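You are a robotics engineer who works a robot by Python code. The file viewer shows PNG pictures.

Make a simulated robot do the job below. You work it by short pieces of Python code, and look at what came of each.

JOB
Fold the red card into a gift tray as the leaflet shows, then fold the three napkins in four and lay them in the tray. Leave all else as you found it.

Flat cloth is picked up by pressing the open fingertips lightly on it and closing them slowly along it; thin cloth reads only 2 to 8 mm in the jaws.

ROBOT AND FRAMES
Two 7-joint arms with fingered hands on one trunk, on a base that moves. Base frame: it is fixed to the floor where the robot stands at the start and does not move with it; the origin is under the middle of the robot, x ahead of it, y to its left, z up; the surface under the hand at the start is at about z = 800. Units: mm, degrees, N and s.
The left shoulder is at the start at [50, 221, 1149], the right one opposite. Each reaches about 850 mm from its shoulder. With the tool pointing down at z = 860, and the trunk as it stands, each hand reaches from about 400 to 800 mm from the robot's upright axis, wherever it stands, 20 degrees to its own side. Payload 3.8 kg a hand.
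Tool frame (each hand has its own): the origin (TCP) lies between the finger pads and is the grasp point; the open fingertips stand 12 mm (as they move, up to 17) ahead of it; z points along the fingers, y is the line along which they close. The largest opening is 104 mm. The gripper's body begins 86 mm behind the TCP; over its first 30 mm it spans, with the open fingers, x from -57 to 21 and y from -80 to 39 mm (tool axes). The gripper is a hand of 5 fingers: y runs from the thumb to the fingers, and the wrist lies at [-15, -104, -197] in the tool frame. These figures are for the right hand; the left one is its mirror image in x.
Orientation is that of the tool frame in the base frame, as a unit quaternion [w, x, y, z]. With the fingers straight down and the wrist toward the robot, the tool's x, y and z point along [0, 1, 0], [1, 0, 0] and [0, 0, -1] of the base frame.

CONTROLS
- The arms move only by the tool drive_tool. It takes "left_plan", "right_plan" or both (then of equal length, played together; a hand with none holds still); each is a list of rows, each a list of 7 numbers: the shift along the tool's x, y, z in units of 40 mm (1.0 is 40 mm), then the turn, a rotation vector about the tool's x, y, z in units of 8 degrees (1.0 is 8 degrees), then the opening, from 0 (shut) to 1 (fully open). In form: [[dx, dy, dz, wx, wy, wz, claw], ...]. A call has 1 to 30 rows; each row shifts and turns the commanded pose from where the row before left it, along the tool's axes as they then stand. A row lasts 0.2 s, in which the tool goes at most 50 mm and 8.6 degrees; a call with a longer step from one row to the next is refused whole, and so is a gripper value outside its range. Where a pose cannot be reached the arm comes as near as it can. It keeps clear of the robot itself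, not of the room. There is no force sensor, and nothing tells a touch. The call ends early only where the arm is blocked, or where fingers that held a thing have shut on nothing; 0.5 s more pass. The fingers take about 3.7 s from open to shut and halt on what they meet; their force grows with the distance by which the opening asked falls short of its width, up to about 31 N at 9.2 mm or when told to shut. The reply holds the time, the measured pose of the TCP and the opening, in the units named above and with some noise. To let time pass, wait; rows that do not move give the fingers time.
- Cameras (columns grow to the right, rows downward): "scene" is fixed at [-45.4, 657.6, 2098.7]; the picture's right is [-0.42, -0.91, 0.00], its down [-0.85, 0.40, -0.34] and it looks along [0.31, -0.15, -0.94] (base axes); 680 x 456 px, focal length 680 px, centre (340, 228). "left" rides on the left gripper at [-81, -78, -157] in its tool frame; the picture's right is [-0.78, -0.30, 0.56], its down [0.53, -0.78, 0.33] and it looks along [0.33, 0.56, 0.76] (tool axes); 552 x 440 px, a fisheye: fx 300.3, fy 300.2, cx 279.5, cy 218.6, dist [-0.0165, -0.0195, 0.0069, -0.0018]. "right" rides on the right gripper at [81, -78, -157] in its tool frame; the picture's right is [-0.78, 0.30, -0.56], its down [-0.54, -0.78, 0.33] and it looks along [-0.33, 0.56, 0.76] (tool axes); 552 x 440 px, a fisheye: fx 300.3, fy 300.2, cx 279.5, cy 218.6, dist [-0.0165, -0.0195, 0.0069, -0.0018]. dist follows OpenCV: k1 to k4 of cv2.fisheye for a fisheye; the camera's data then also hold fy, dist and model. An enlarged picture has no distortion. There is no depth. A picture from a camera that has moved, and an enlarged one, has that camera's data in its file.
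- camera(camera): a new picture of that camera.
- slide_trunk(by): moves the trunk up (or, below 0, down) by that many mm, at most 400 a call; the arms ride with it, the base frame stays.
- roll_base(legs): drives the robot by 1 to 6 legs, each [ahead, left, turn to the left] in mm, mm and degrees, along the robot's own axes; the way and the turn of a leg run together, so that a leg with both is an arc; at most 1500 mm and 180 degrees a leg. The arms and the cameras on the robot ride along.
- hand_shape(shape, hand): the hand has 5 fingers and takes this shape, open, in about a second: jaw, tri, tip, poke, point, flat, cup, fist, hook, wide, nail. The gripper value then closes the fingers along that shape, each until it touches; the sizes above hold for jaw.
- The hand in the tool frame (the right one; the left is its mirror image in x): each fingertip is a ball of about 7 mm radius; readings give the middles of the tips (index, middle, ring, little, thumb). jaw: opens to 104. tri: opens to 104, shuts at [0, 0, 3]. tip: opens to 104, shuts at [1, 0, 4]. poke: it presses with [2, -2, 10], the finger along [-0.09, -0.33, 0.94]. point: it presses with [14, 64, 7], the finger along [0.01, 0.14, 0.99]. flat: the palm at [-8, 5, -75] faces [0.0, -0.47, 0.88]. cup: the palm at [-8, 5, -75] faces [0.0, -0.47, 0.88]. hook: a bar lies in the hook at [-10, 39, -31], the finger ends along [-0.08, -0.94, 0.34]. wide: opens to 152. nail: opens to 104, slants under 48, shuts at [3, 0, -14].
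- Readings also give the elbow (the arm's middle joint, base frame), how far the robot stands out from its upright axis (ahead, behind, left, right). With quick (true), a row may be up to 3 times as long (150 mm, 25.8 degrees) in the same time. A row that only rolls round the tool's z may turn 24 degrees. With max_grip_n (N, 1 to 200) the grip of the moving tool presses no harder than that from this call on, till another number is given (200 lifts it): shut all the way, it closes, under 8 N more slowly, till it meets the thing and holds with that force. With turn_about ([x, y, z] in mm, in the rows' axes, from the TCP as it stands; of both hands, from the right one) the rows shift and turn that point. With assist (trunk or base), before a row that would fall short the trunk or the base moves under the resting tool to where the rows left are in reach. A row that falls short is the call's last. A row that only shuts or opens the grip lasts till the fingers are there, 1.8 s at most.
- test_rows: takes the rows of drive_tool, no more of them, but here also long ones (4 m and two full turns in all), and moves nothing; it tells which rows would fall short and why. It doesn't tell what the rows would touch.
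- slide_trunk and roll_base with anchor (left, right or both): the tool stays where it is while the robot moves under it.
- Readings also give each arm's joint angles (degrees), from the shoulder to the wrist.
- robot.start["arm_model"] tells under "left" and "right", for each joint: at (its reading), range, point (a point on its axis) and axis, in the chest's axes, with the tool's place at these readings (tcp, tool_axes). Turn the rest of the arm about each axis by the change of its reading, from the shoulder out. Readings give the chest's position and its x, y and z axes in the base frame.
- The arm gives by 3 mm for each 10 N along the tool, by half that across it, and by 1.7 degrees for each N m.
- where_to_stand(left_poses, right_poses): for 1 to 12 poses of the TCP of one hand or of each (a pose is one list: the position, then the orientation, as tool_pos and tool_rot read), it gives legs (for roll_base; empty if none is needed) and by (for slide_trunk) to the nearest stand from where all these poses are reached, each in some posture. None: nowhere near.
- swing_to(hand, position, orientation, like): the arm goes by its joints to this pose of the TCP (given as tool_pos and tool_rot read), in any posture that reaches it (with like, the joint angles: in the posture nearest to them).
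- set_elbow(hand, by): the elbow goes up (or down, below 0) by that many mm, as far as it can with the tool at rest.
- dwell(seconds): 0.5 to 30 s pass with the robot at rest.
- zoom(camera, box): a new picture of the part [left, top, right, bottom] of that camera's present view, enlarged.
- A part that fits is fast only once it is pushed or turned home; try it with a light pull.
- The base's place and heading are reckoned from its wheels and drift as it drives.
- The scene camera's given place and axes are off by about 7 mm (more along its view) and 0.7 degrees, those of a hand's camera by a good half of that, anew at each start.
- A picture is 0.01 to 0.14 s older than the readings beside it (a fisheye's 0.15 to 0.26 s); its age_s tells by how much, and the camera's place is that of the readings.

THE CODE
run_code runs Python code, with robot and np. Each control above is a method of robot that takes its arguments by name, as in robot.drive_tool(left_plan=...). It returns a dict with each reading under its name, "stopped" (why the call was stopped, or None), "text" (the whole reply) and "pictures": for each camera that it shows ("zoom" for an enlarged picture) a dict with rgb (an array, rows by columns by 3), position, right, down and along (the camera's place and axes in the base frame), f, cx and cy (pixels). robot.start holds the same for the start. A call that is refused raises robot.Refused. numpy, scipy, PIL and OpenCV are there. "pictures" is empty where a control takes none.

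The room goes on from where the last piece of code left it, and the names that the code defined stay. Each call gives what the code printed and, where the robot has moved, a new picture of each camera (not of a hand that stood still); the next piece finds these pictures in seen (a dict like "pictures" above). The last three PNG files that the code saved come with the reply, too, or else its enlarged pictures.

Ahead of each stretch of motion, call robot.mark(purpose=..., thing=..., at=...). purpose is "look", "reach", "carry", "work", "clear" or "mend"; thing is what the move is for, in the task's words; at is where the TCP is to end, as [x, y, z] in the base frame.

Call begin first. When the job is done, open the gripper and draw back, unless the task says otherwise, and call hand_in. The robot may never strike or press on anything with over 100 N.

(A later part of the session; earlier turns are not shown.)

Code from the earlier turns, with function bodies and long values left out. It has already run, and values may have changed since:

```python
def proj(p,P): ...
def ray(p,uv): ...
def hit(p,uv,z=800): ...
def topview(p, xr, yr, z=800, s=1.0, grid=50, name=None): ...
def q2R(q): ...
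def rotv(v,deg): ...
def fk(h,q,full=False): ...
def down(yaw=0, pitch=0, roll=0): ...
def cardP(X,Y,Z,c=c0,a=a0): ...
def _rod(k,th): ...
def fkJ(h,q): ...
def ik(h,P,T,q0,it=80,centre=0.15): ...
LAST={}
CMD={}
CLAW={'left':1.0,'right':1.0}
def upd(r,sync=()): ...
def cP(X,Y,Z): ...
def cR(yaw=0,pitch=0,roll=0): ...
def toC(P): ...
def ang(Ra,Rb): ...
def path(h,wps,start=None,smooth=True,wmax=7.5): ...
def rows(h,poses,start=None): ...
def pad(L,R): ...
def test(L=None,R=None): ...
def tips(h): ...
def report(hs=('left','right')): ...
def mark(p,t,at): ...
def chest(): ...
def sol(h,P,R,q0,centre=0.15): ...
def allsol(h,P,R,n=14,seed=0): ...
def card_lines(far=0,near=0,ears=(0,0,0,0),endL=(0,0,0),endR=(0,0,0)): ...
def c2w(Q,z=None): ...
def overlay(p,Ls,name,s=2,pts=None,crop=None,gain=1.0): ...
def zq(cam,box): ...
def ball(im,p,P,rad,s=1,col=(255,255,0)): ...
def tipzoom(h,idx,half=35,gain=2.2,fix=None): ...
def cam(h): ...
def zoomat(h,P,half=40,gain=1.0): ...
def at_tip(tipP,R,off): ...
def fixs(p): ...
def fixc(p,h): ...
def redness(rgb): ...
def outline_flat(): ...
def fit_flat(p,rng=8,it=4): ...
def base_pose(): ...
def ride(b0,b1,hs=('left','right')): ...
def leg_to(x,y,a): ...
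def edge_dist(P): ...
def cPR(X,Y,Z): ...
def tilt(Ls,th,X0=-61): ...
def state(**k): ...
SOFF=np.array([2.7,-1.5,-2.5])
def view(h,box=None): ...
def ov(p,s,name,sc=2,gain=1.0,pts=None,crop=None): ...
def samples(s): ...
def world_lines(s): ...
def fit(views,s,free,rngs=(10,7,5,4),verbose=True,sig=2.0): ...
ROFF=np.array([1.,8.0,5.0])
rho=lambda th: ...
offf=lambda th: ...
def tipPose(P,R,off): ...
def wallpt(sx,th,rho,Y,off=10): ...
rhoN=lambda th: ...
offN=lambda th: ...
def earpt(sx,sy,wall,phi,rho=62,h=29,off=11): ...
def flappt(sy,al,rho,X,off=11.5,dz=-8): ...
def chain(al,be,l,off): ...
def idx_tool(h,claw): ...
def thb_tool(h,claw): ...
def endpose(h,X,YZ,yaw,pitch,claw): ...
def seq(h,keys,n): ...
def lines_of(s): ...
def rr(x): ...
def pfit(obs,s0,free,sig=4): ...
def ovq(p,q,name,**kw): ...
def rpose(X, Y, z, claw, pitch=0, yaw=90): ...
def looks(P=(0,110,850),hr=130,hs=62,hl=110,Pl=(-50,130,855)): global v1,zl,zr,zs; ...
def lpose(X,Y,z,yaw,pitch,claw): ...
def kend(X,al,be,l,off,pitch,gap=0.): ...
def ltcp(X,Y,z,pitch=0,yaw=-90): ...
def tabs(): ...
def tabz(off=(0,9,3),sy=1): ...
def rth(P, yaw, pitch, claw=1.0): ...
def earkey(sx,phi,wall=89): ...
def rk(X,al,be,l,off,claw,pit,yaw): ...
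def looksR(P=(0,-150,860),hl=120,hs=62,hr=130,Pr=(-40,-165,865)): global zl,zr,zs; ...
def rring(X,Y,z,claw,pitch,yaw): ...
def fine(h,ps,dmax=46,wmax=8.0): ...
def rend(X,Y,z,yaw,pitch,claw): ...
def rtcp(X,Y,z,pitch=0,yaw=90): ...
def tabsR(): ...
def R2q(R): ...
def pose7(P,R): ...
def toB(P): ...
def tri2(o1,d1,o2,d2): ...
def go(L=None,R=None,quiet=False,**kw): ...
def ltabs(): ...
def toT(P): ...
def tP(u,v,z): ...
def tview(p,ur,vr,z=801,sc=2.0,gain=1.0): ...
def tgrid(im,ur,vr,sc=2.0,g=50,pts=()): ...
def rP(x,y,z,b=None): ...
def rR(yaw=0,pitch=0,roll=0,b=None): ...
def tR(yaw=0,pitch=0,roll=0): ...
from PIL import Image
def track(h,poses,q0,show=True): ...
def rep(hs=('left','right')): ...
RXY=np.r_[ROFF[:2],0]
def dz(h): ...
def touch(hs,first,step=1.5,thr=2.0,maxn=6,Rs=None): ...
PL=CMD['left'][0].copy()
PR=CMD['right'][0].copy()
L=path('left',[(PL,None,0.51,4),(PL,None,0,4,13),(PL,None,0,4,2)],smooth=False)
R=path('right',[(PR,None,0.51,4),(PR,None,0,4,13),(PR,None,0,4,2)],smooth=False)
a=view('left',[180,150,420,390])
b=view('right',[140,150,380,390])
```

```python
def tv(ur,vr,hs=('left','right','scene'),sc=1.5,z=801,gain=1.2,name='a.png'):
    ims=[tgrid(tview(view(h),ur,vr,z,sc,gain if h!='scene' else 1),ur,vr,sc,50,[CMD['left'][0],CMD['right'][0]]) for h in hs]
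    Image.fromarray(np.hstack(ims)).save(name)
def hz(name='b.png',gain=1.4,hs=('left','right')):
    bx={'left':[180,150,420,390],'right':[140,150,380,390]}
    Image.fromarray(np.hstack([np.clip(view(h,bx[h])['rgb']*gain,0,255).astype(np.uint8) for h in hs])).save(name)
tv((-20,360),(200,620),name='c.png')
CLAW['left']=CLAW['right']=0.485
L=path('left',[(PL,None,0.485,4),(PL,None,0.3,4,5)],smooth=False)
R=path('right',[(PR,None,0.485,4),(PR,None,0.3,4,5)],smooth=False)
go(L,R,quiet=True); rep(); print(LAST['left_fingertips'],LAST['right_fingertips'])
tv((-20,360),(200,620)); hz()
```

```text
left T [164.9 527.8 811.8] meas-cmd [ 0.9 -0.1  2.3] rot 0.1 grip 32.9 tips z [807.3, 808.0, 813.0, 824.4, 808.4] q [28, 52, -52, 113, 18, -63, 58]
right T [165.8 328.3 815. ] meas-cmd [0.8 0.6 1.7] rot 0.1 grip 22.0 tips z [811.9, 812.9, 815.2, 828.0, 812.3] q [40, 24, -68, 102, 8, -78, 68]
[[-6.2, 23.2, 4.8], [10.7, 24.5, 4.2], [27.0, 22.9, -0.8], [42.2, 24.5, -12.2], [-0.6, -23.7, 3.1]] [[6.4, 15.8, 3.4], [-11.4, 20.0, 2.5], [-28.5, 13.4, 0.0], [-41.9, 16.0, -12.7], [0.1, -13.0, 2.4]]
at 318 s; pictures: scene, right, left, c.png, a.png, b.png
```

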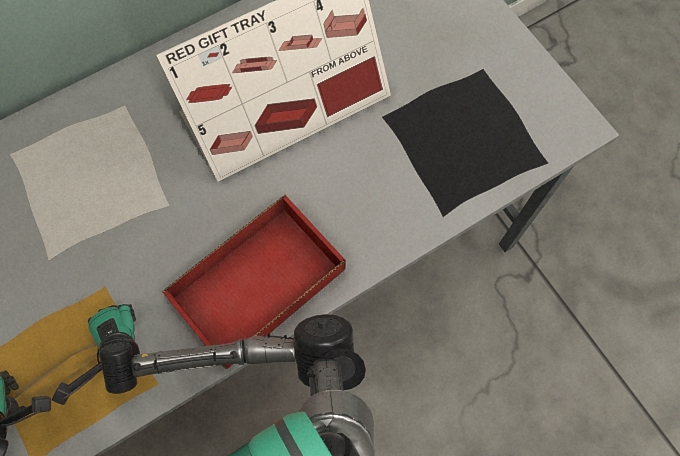

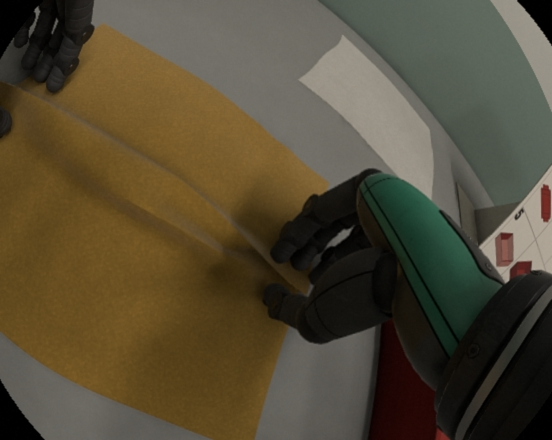

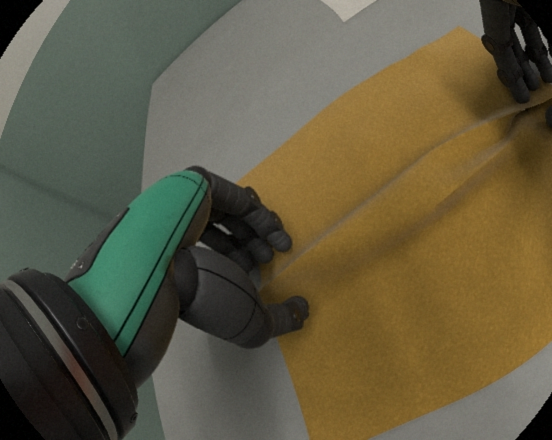

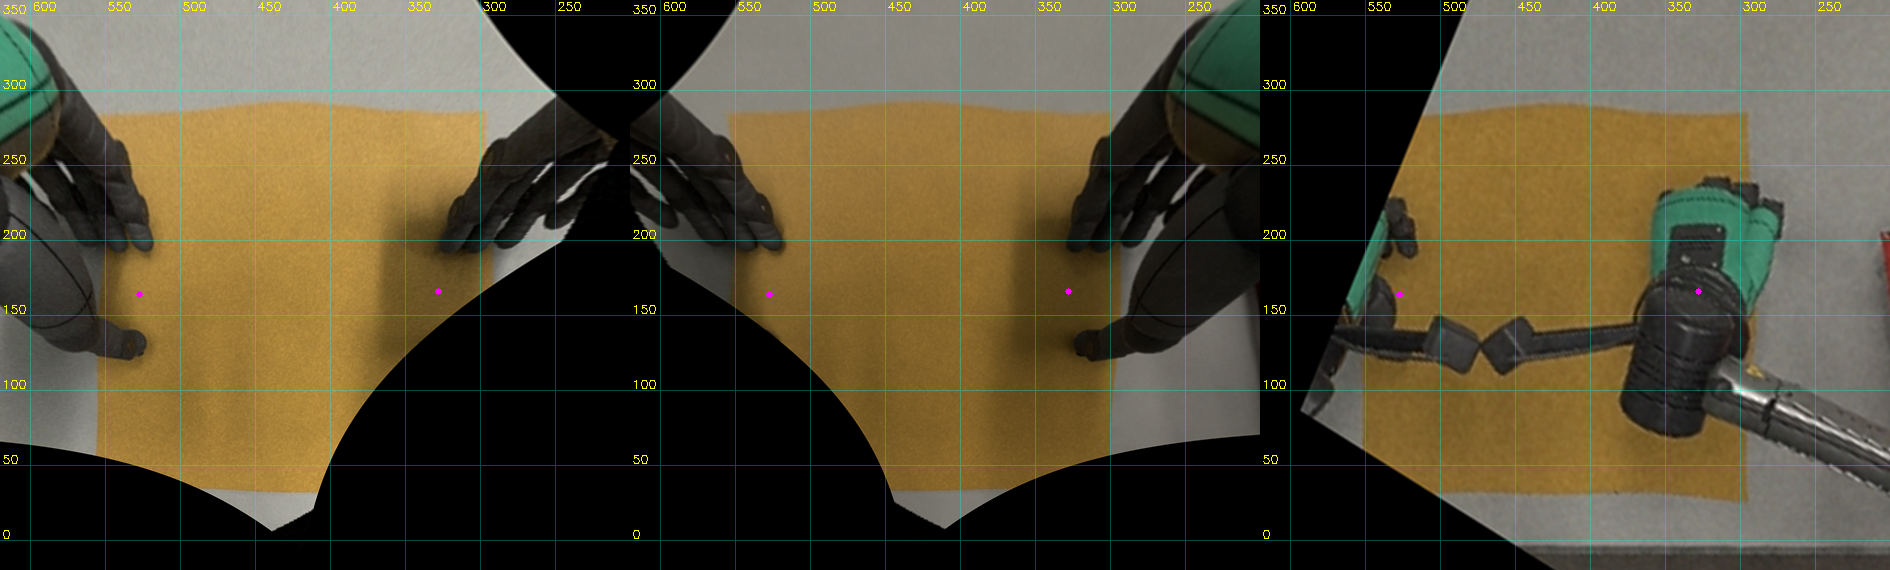

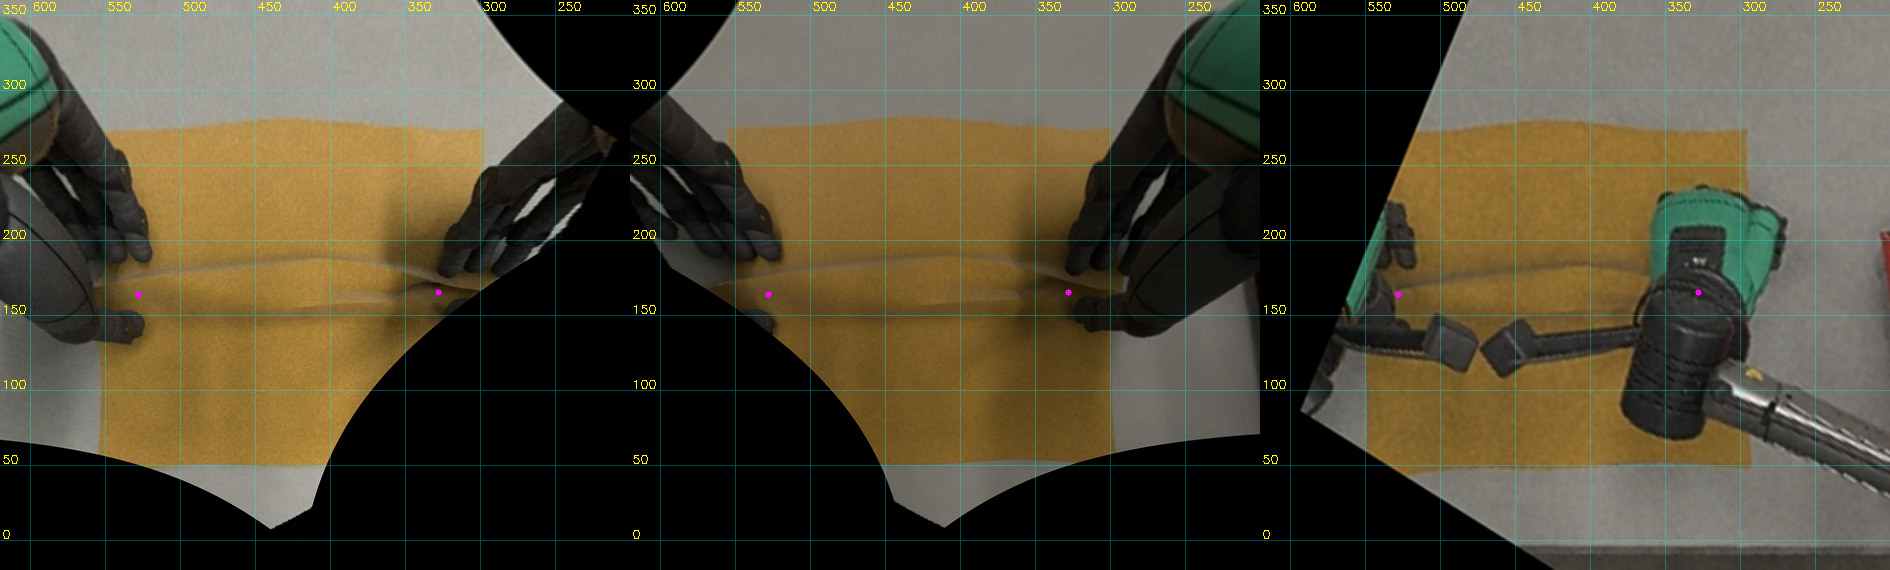

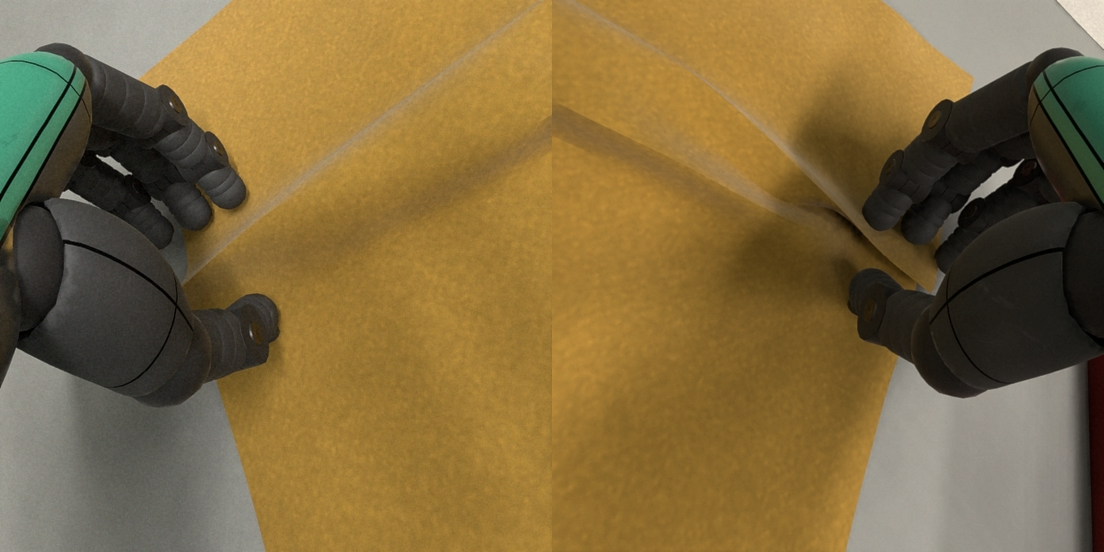

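```python
L=path('left',[(PL,None,0,4,7),(PL,None,0,4,2)],smooth=False)
CLAW['right']=0.2
R=path('right',[(PR,None,0,4,7),(PR,None,0,4,2)],smooth=False)
go(L,R,quiet=True); rep(); print(LAST['left_fingertips'],LAST['right_fingertips'])
tv((-20,360),(200,620)); hz()
```

```text
left T [164.1 527.1 811.5] meas-cmd [ 0.2 -0.9  2. ] rot 0.4 grip 2.8 tips z [807.8, 810.0, 810.6, 824.1, 813.0] q [28, 52, -52, 113, 18, -63, 58]
right T [165.9 328.2 815.6] meas-cmd [0.9 0.5 2.3] rot 0.3 grip 5.2 tips z [811.6, 813.2, 815.9, 827.3, 815.7] q [40, 24, -67, 102, 8, -78, 68]
[[-10.1, 10.5, 3.9], [9.9, 6.0, 1.6], [27.0, 3.8, 1.0], [41.6, 6.7, -12.5], [-1.5, 3.6, -1.4]] [[5.9, 11.6, 4.3], [-10.7, 10.8, 2.6], [-26.6, 6.5, -0.3], [-41.8, 7.8, -11.7], [1.5, -1.6, -0.1]]
at 321 s; pictures: scene, right, left, a.png, b.png
```

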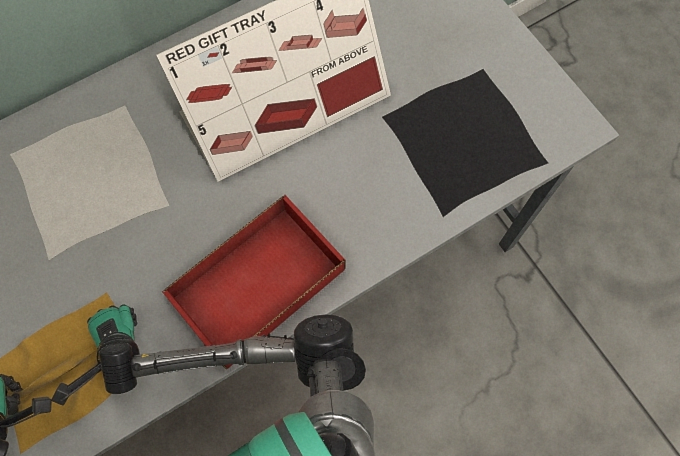

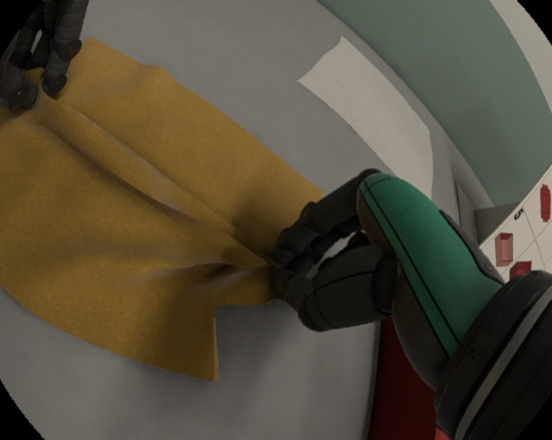

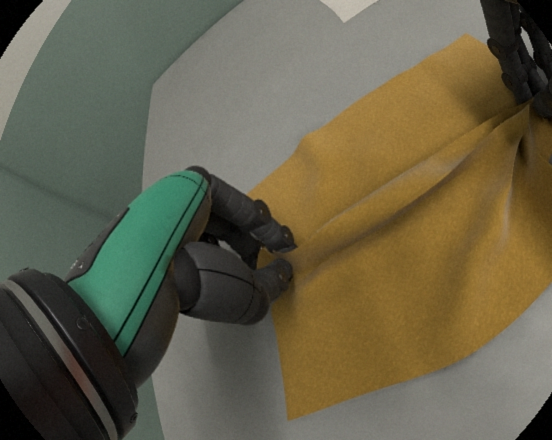

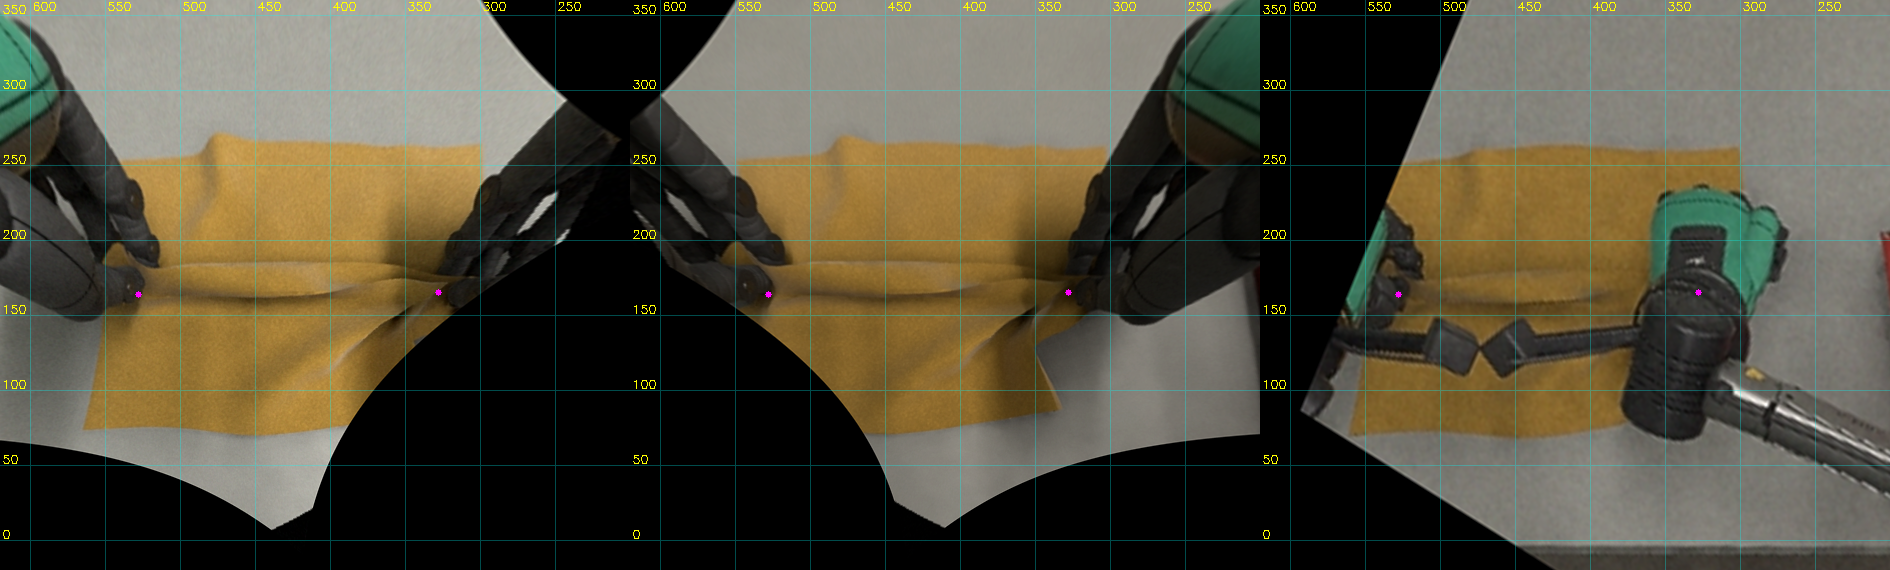

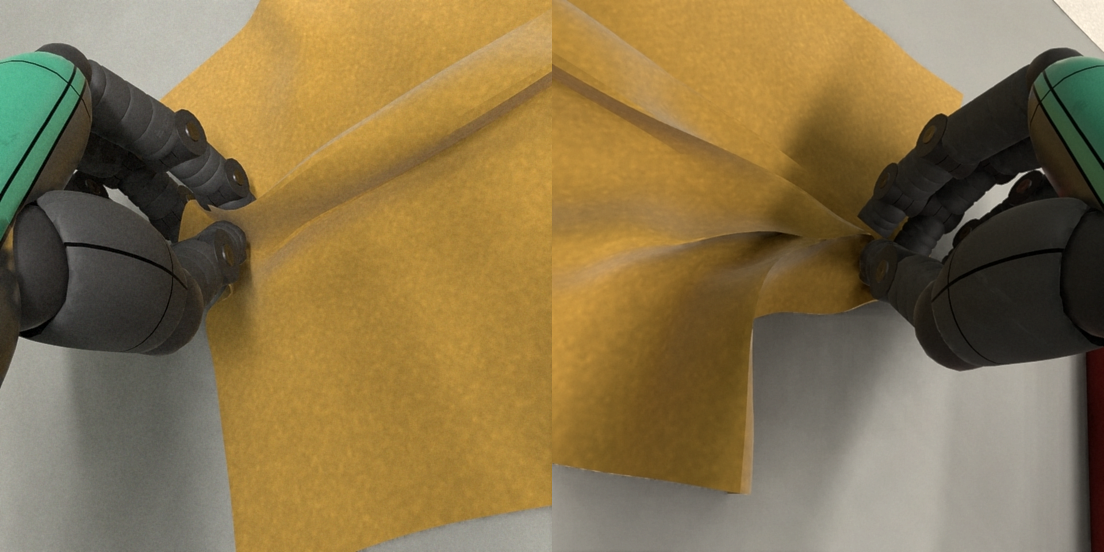

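```python
mark('work','yellow napkin',PL+[0,0,120])
L=path('left',[(PL+[0,0,15],None,0,8),(PL+[0,0,120],None,0,22)])
R=path('right',[(PR+[0,0,15],None,0,8),(PR+[0,0,120],None,0,22)])
go(L,R,quiet=True); rep()
bx={'left':[130,60,552,440],'right':[0,60,422,440]}
Image.fromarray(np.hstack([np.clip(view(h,bx[h])['rgb']*1.4,0,255).astype(np.uint8) for h in bx])).save('b.png')
Image.fromarray(view('scene',[0,270,186,456])['rgb']).save('a.png')
```

```text
left T [163.8 528.6 928.3] meas-cmd [-0.3  0.6 -1.2] rot 0.1 grip 0.7 tips z [923.5, 924.9, 927.4, 940.3, 930.2] q [36, 56, -44, 125, 32, -78, 54]
right T [165.1 328.2 933.1] meas-cmd [ 0.1  0.4 -0.2] rot 0.1 grip 1.4 tips z [928.4, 928.8, 933.4, 945.1, 931.6] q [48, 24, -61, 113, 17, -94, 63]
at 324 s; pictures: scene, right, left, b.png, a.png
```

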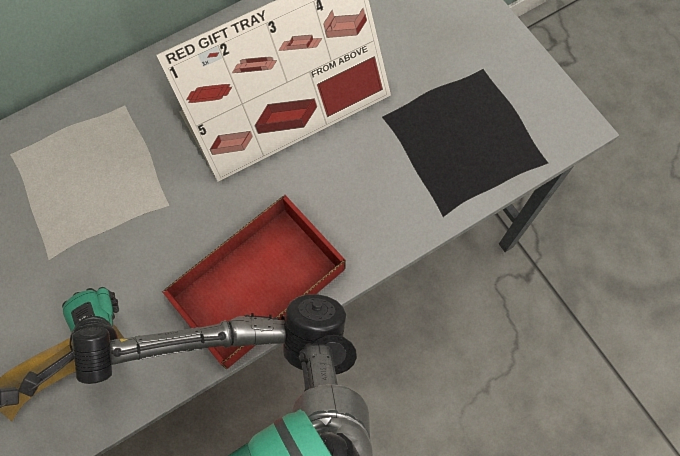

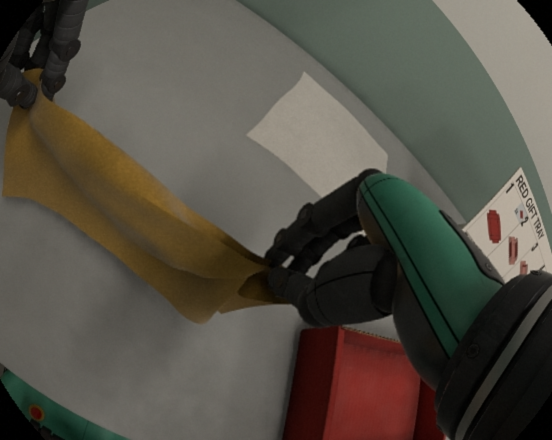

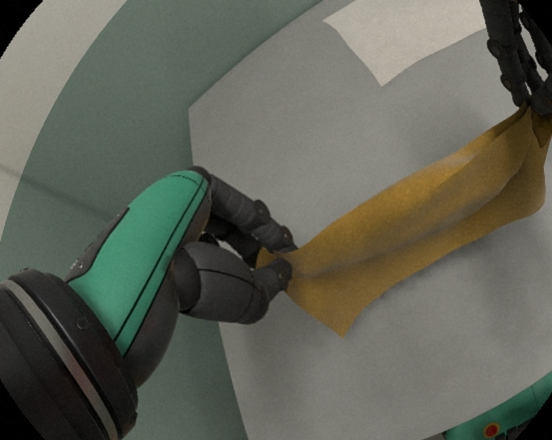

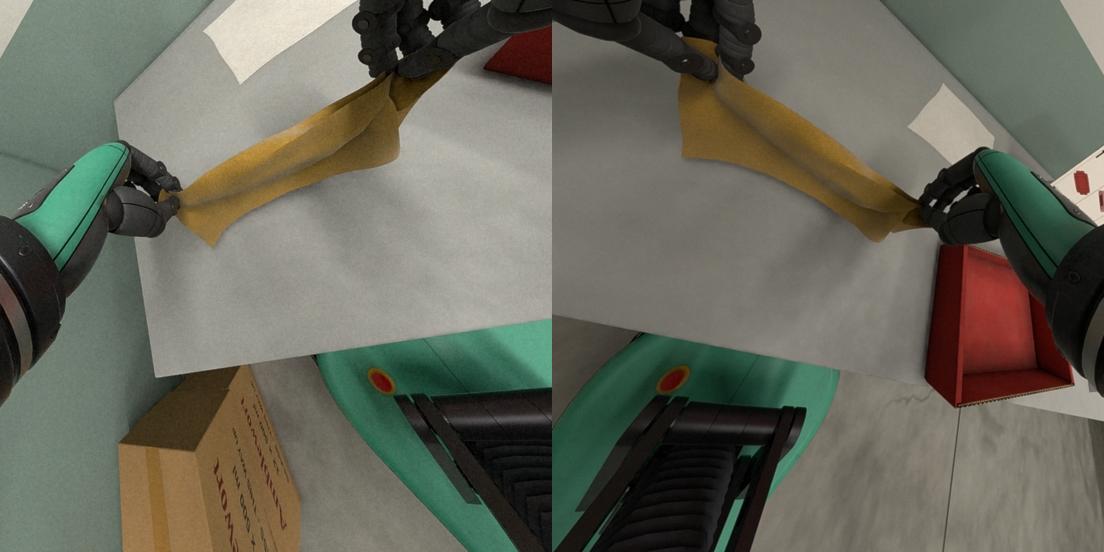

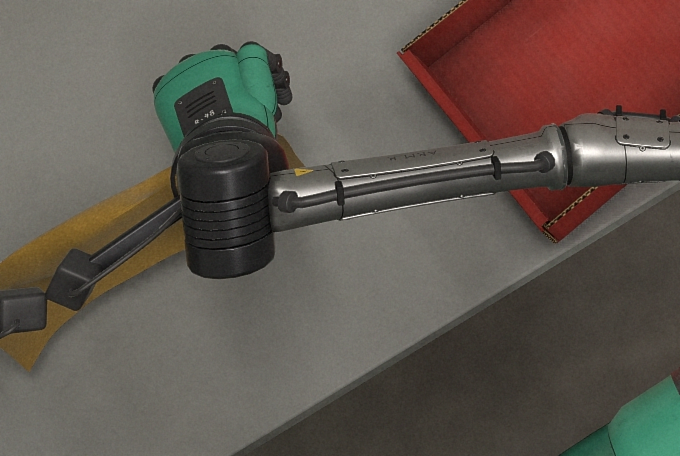

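```python
mark('work','yellow napkin',tP(85,528,818))
def lay(h,v,u0,u1,dzr=0,pit=32):
    return path(h,[(tP(u0,v,925+dzr),tR(0,3),0,22),(tP(u0-22,v,885+dzr),tR(0,10),0,16),(tP(u0-70,v,845+dzr),tR(0,22),0,16),(tP(u1,v,818+dzr),tR(0,pit),0,14)])
L=lay('left',529,215,85); R=lay('right',327,216,86,4)
t=test(L,R)
if 'fall short' not in t['text']:
    go(L,R,quiet=True); rep(); tv((-20,360),(200,620)); hz()
```

```text
test 15 rows: every row is in reach
left fingertips at the last pose, as now bent (base frame): [[260.0, 1128.0, 818.0], [253.0, 1147.0, 818.0], [246.0, 1162.0, 817.0], [239.0, 1177.0, 829.0], [249.0, 1135.0, 820.0]]
right fingertips at the last pose, as now bent (base frame): [[289.0, 945.0, 823.0], [290.0, 927.0, 823.0], [284.0, 909.0, 823.0], [282.0, 893.0, 834.0], [277.0, 936.0, 820.0]]
left T [ 85.4 528.8 817. ] meas-cmd [ 0.4 -0.1 -1. ] rot 0.1 grip 0.0 tips z [818.0, 817.2, 817.2, 829.2, 818.7] q [-3, 60, -51, 126, -48, -57, 98]
right T [ 86.3 327.6 821.3] meas-cmd [ 0.2  0.7 -0.7] rot 0.3 grip 1.4 tips z [823.5, 822.5, 823.1, 833.7, 820.1] q [28, 31, -84, 115, -43, -82, 91]
at 328 s; pictures: scene, right, left, a.png, b.png
```

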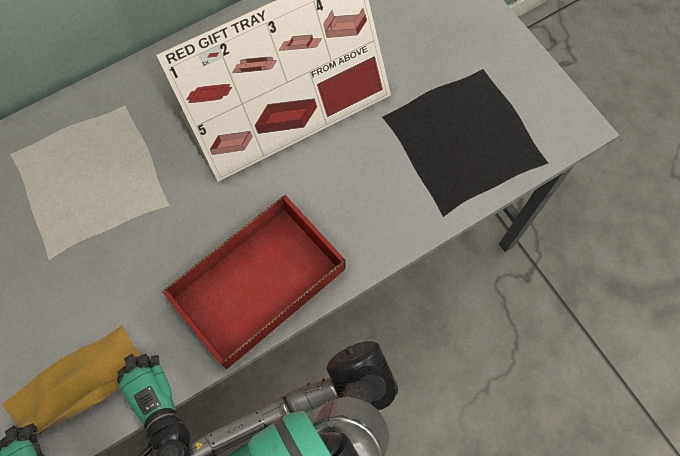

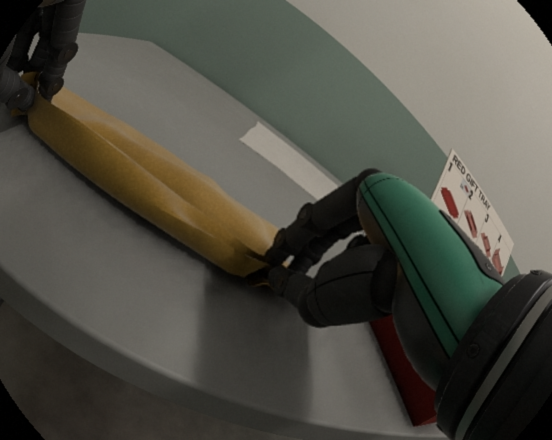

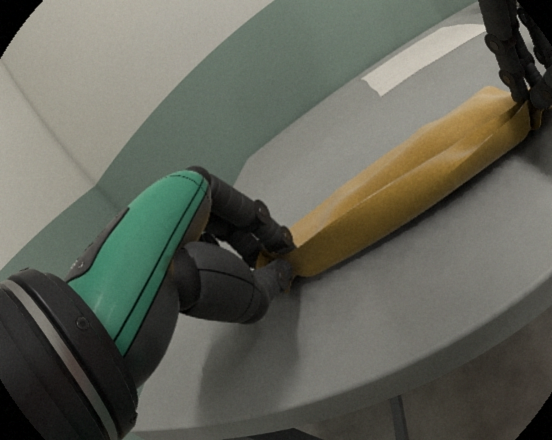

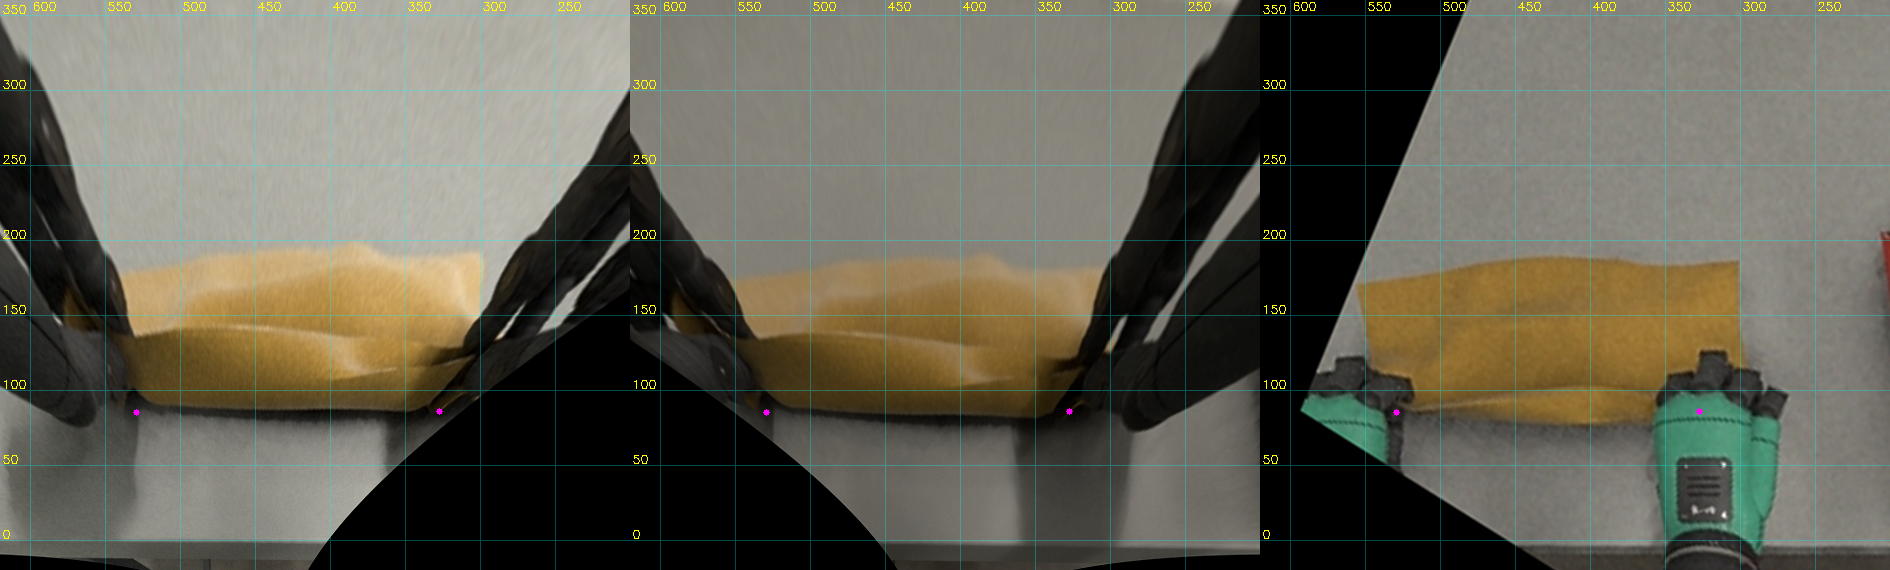

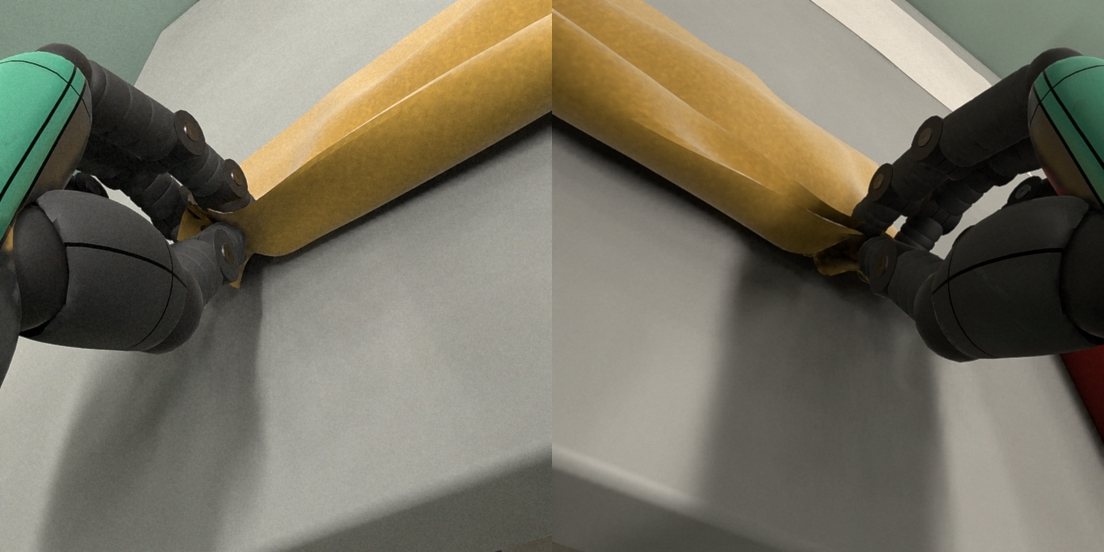

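```python
mark('clear','yellow napkin',tP(60,528,900))
def rel(h,v,u1,dzr=0):
    return path(h,[(tP(u1-3,v,820+dzr),None,0.11,10,2),(tP(u1-12,v,825+dzr),None,0.22,10,2),(tP(u1-35,v,835+dzr),tR(0,30),0.33,12,2),(tP(u1-35,v,905+dzr),tR(0,12),0.5,25,3)])
L=rel('left',529,85); R=rel('right',327,86,4)
go(L,R,quiet=True); rep(); tv((-20,360),(200,620))
bx={'left':[180,60,552,400],'right':[0,60,372,400]}
Image.fromarray(np.hstack([np.clip(view(h,bx[h])['rgb']*1.4,0,255).astype(np.uint8) for h in bx])).save('b.png')
```

```text
!!! SHORT: ['left hand out of reach, approached as far as the arm can: row 10 (row 10: joint 4 at its end (1 is at the shoulder); short by 29.0 mm and 5.0 degrees)']
left T [ 50.8 529.7 875.9] meas-cmd [  0.7   0.8 -29.1] rot 5.4 grip 50.0 tips z [882.5, 881.1, 884.5, 898.1, 862.8] q [2, 71, -47, 144, -16, -65, 84]
right T [ 51.6 326.9 908.5] meas-cmd [ 0.6 -0.  -0.5] rot 0.2 grip 49.3 tips z [911.8, 911.6, 915.5, 927.7, 898.9] q [31, 29, -71, 134, -11, -99, 71]
at 330 s; pictures: scene, right, left, a.png, b.png
```

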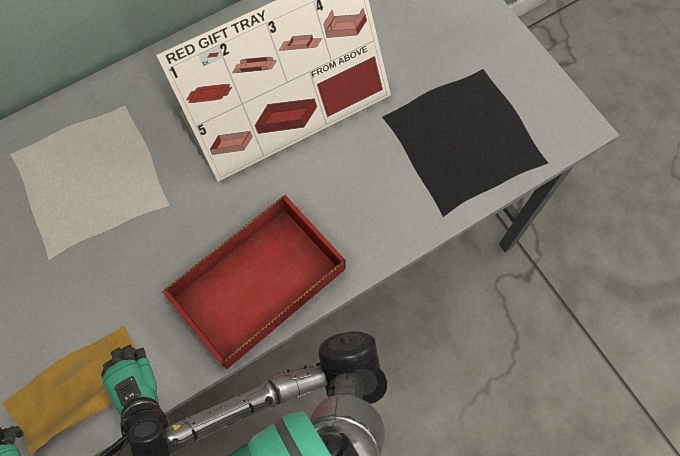

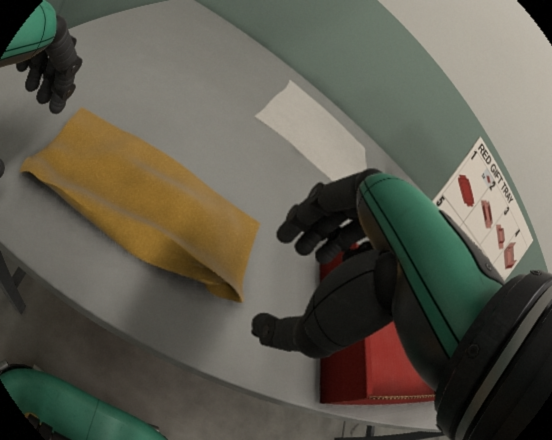

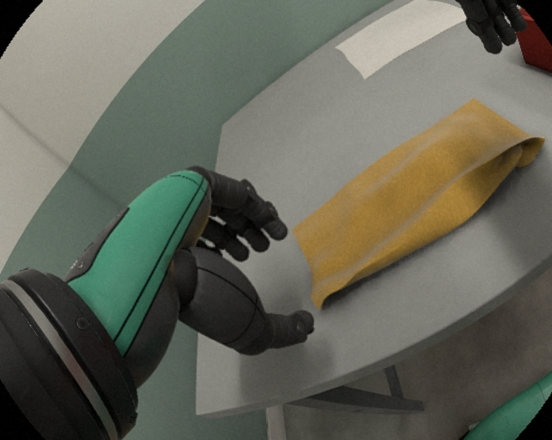

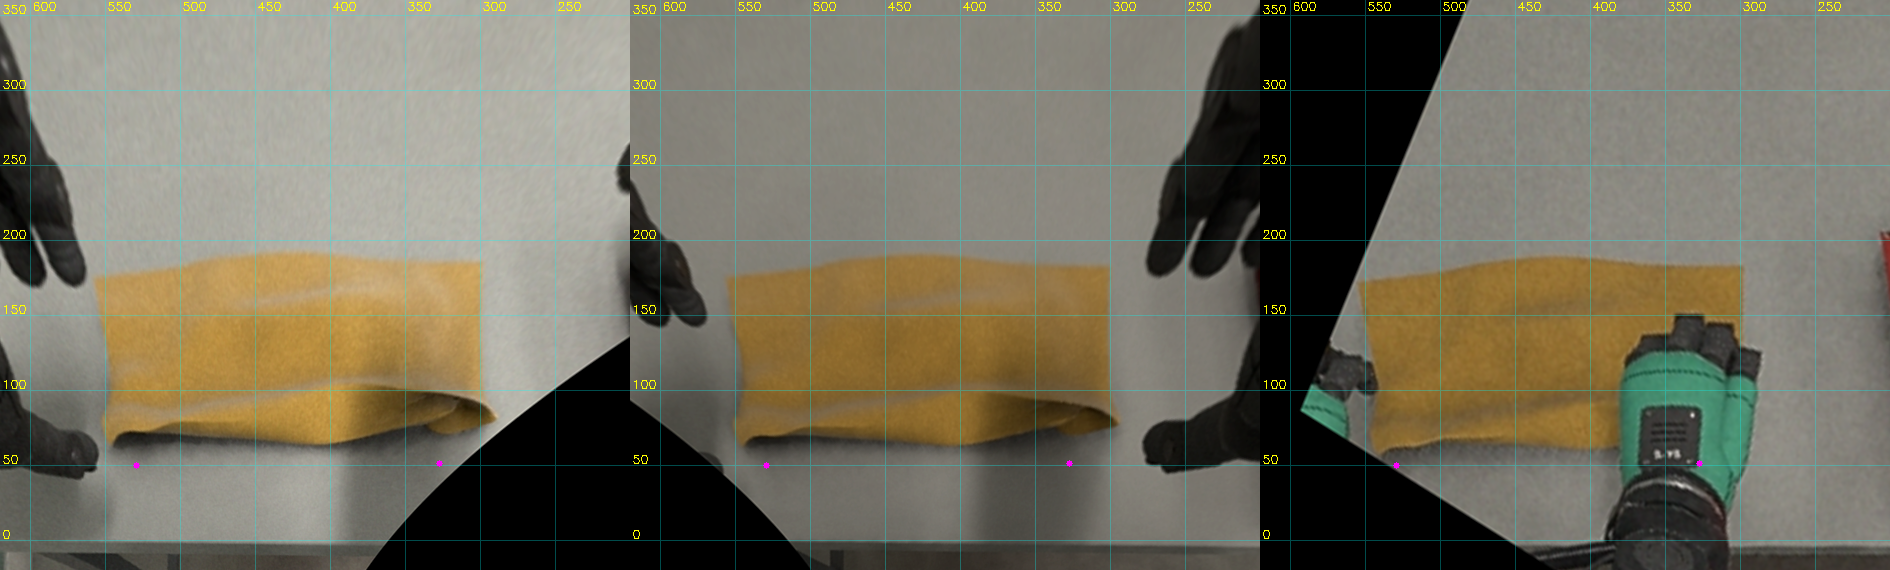

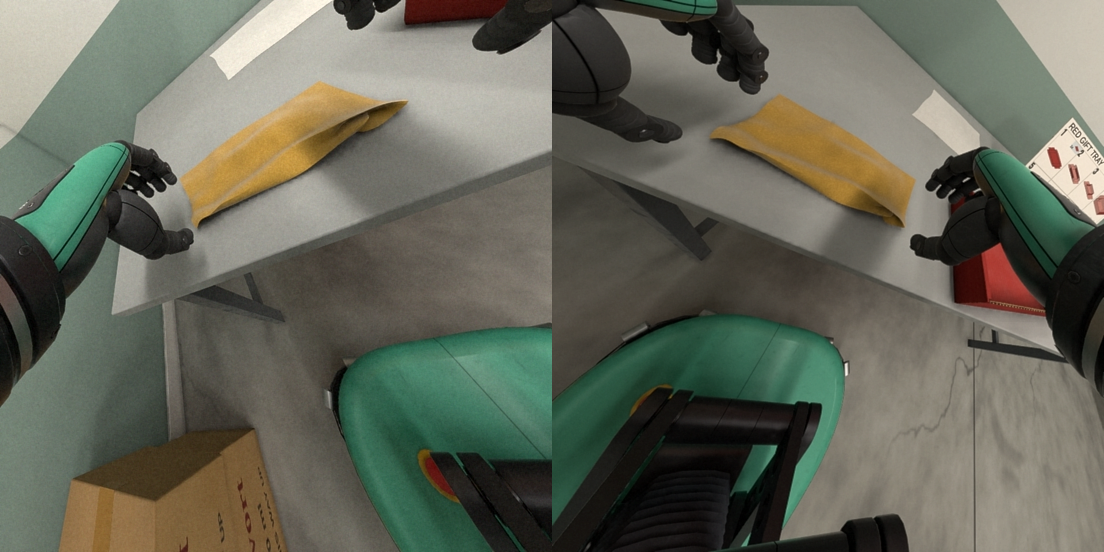

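```python
upd({},('left','right'))
def za(h,P,half,gain=1.4):
    p=view(h); uv=proj(p,np.array([P]))[0]; W,H=(680,456) if h=='scene' else (552,440)
    x=int(np.clip(uv[0],half,W-half)); y=int(np.clip(uv[1],half,H-half))
    return np.clip(view(h,[x-half,y-half,x+half,y+half])['rgb']*gain,0,255).astype(np.uint8)
Image.fromarray(np.hstack([za('left',tP(110,330,805),55),za('right',tP(110,330,805),70,1.8),za('left',tP(110,530,805),70)])).save('a.png')
Image.fromarray(view('scene',[0,310,146,456])['rgb']).save('b.png')
```

```text
at 330 s; pictures: a.png, b.png
```

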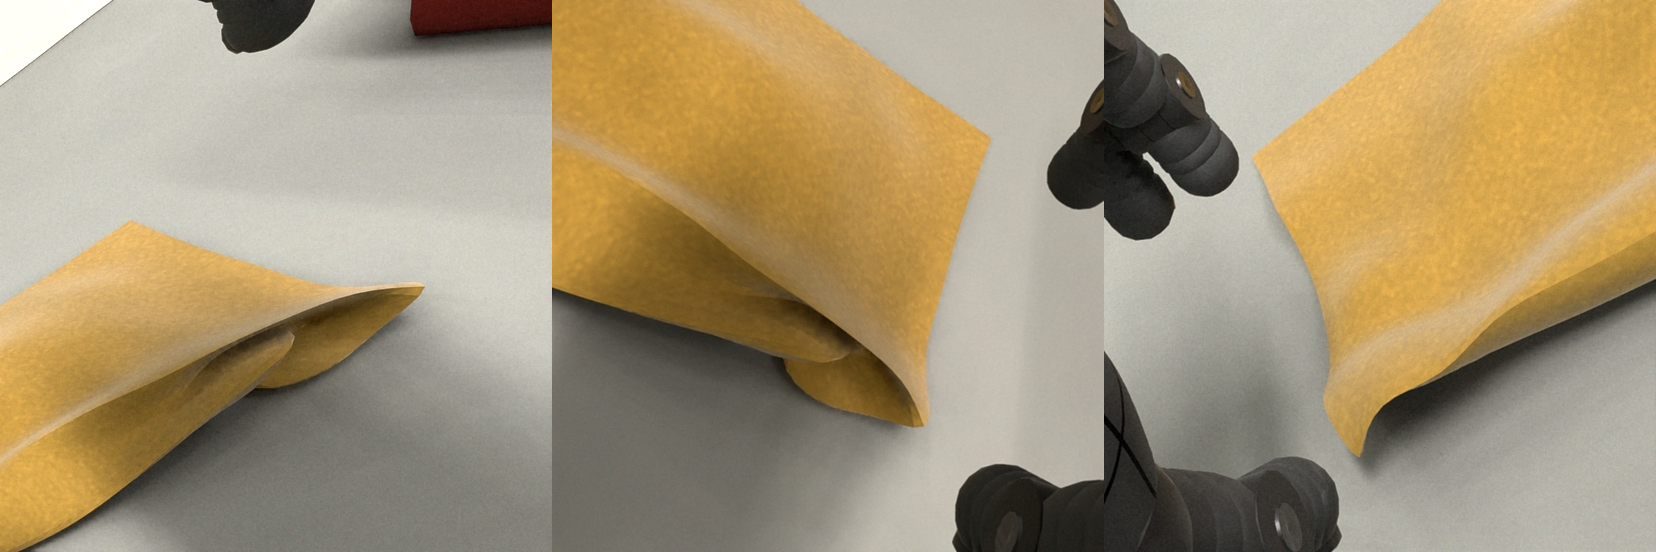

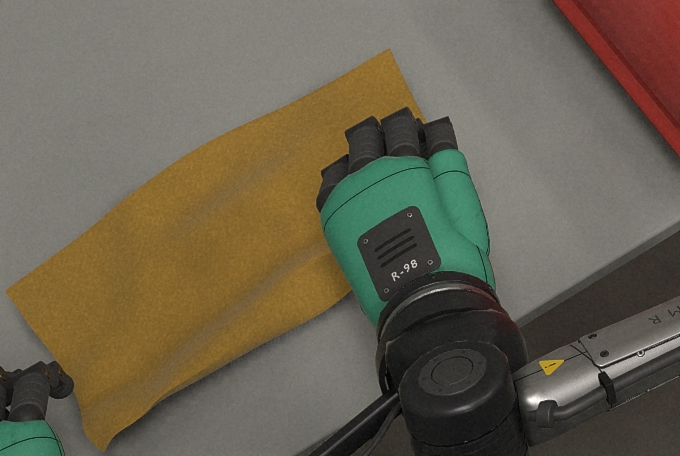

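```python
mark('reach','yellow napkin',tP(122,426,820))
L=path('left',[(tP(105,470,880),tR(-50,5),0.65,25),(tP(122,426,850),tR(-90,0.7),0.7,25),(tP(122,426,832),None,0.7,10)])
R=path('right',[(rP(400,-120,945),rR(0,3),0.55,30),(rP(410,-330,945),rR(0,1),0.55,25)])
t=test(L,R)
if 'fall short' not in t['text']:
    go(L,R,quiet=True); rep(); tv((-20,260),(250,620),hs=('left','scene'),sc=2); hz(hs=('left',))
```

```text
test 15 rows: every row is in reach
left fingertips at the last pose, as now bent (base frame): [[298.0, 1004.0, 828.0], [315.0, 1006.0, 828.0], [332.0, 1009.0, 831.0], [347.0, 1009.0, 844.0], [295.0, 1071.0, 828.0]]
right fingertips at the last pose, as now bent (base frame): [[376.0, 635.0, 942.0], [378.0, 618.0, 942.0], [380.0, 601.0, 946.0], [384.0, 588.0, 958.0], [311.0, 620.0, 941.0]]
left T [122.2 424.9 830.9] meas-cmd [ 0.3 -1.  -1.1] rot 0.2 grip 72.8 tips z [827.1, 827.3, 830.1, 844.4, 826.7] q [48, 46, -64, 98, 88, -60, -53]
right T [107.8   9.5 944.5] meas-cmd [ 0.1 -0.8 -0.5] rot 0.3 grip 55.6 tips z [941.2, 941.3, 944.6, 957.1, 940.5] q [16, 101, -32, 132, 49, -43, 60]
at 334 s; pictures: scene, right, left, a.png, b.png
```

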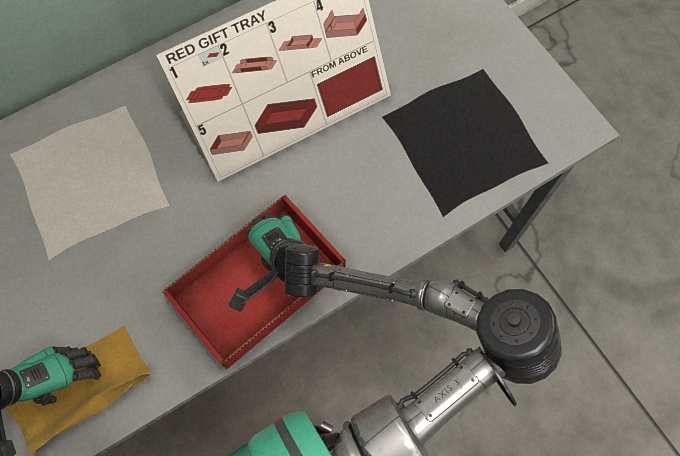

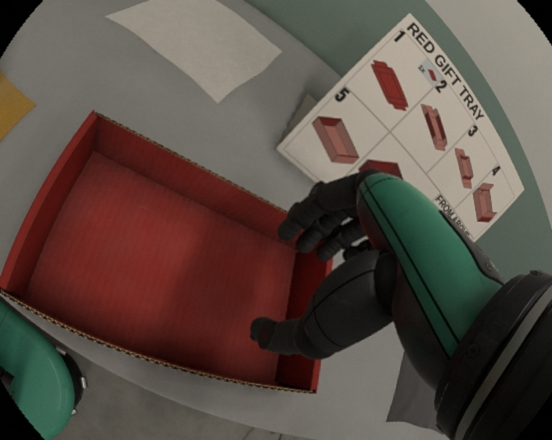

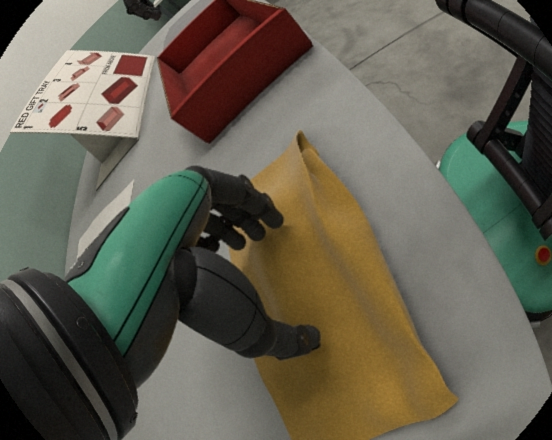

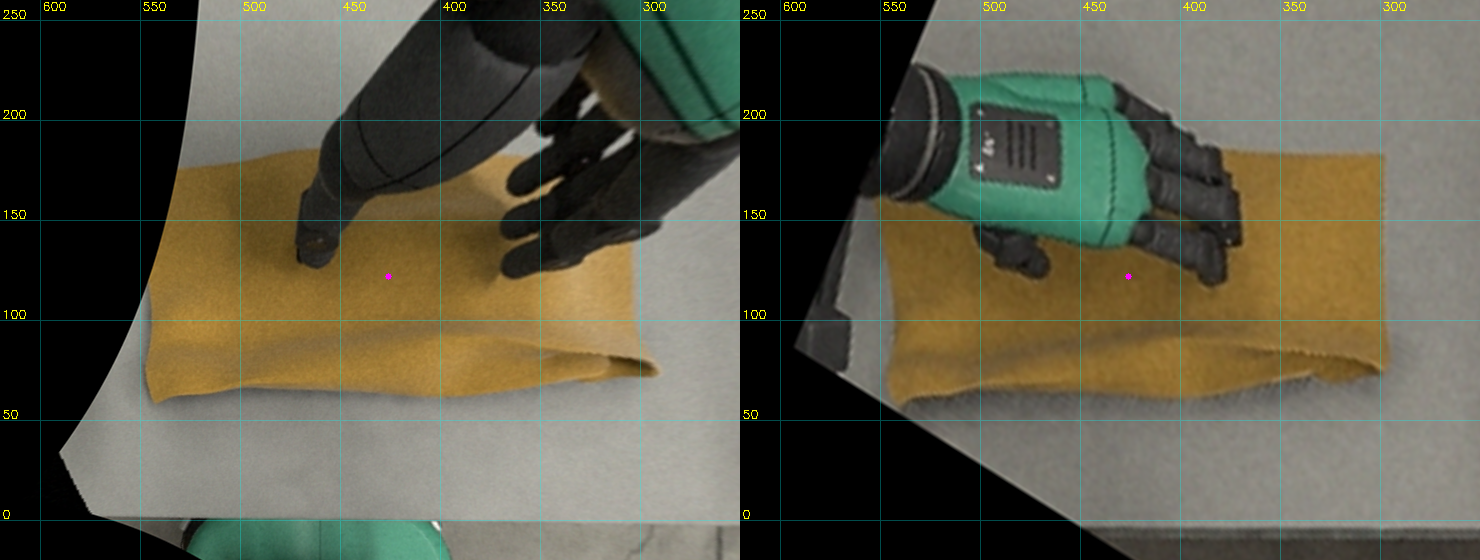

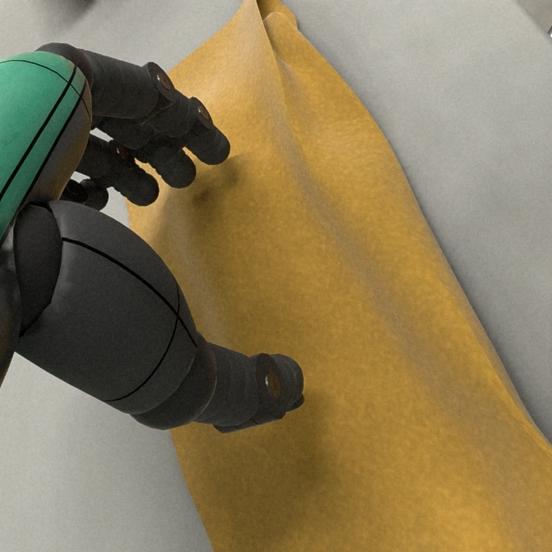

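```python
L=path('left',[(tP(119,425,817),None,0.7,8)]); go(L,quiet=True); print(dz('left'))
touch(('left',),5,step=1.5,thr=0.6,maxn=5); rep(('left',))
```

```text
-1.1000000000000227
{'left': (np.float64(812.0), np.float64(0.3))}
{'left': (np.float64(810.5), np.float64(1.3))}
left T [119.5 423.9 811.8] meas-cmd [ 0.6 -1.   1.3] rot 0.2 grip 72.8 tips z [808.1, 808.3, 811.2, 825.5, 807.5] q [46, 45, -64, 96, 87, -58, -55]
at 335 s; pictures: scene, left
```

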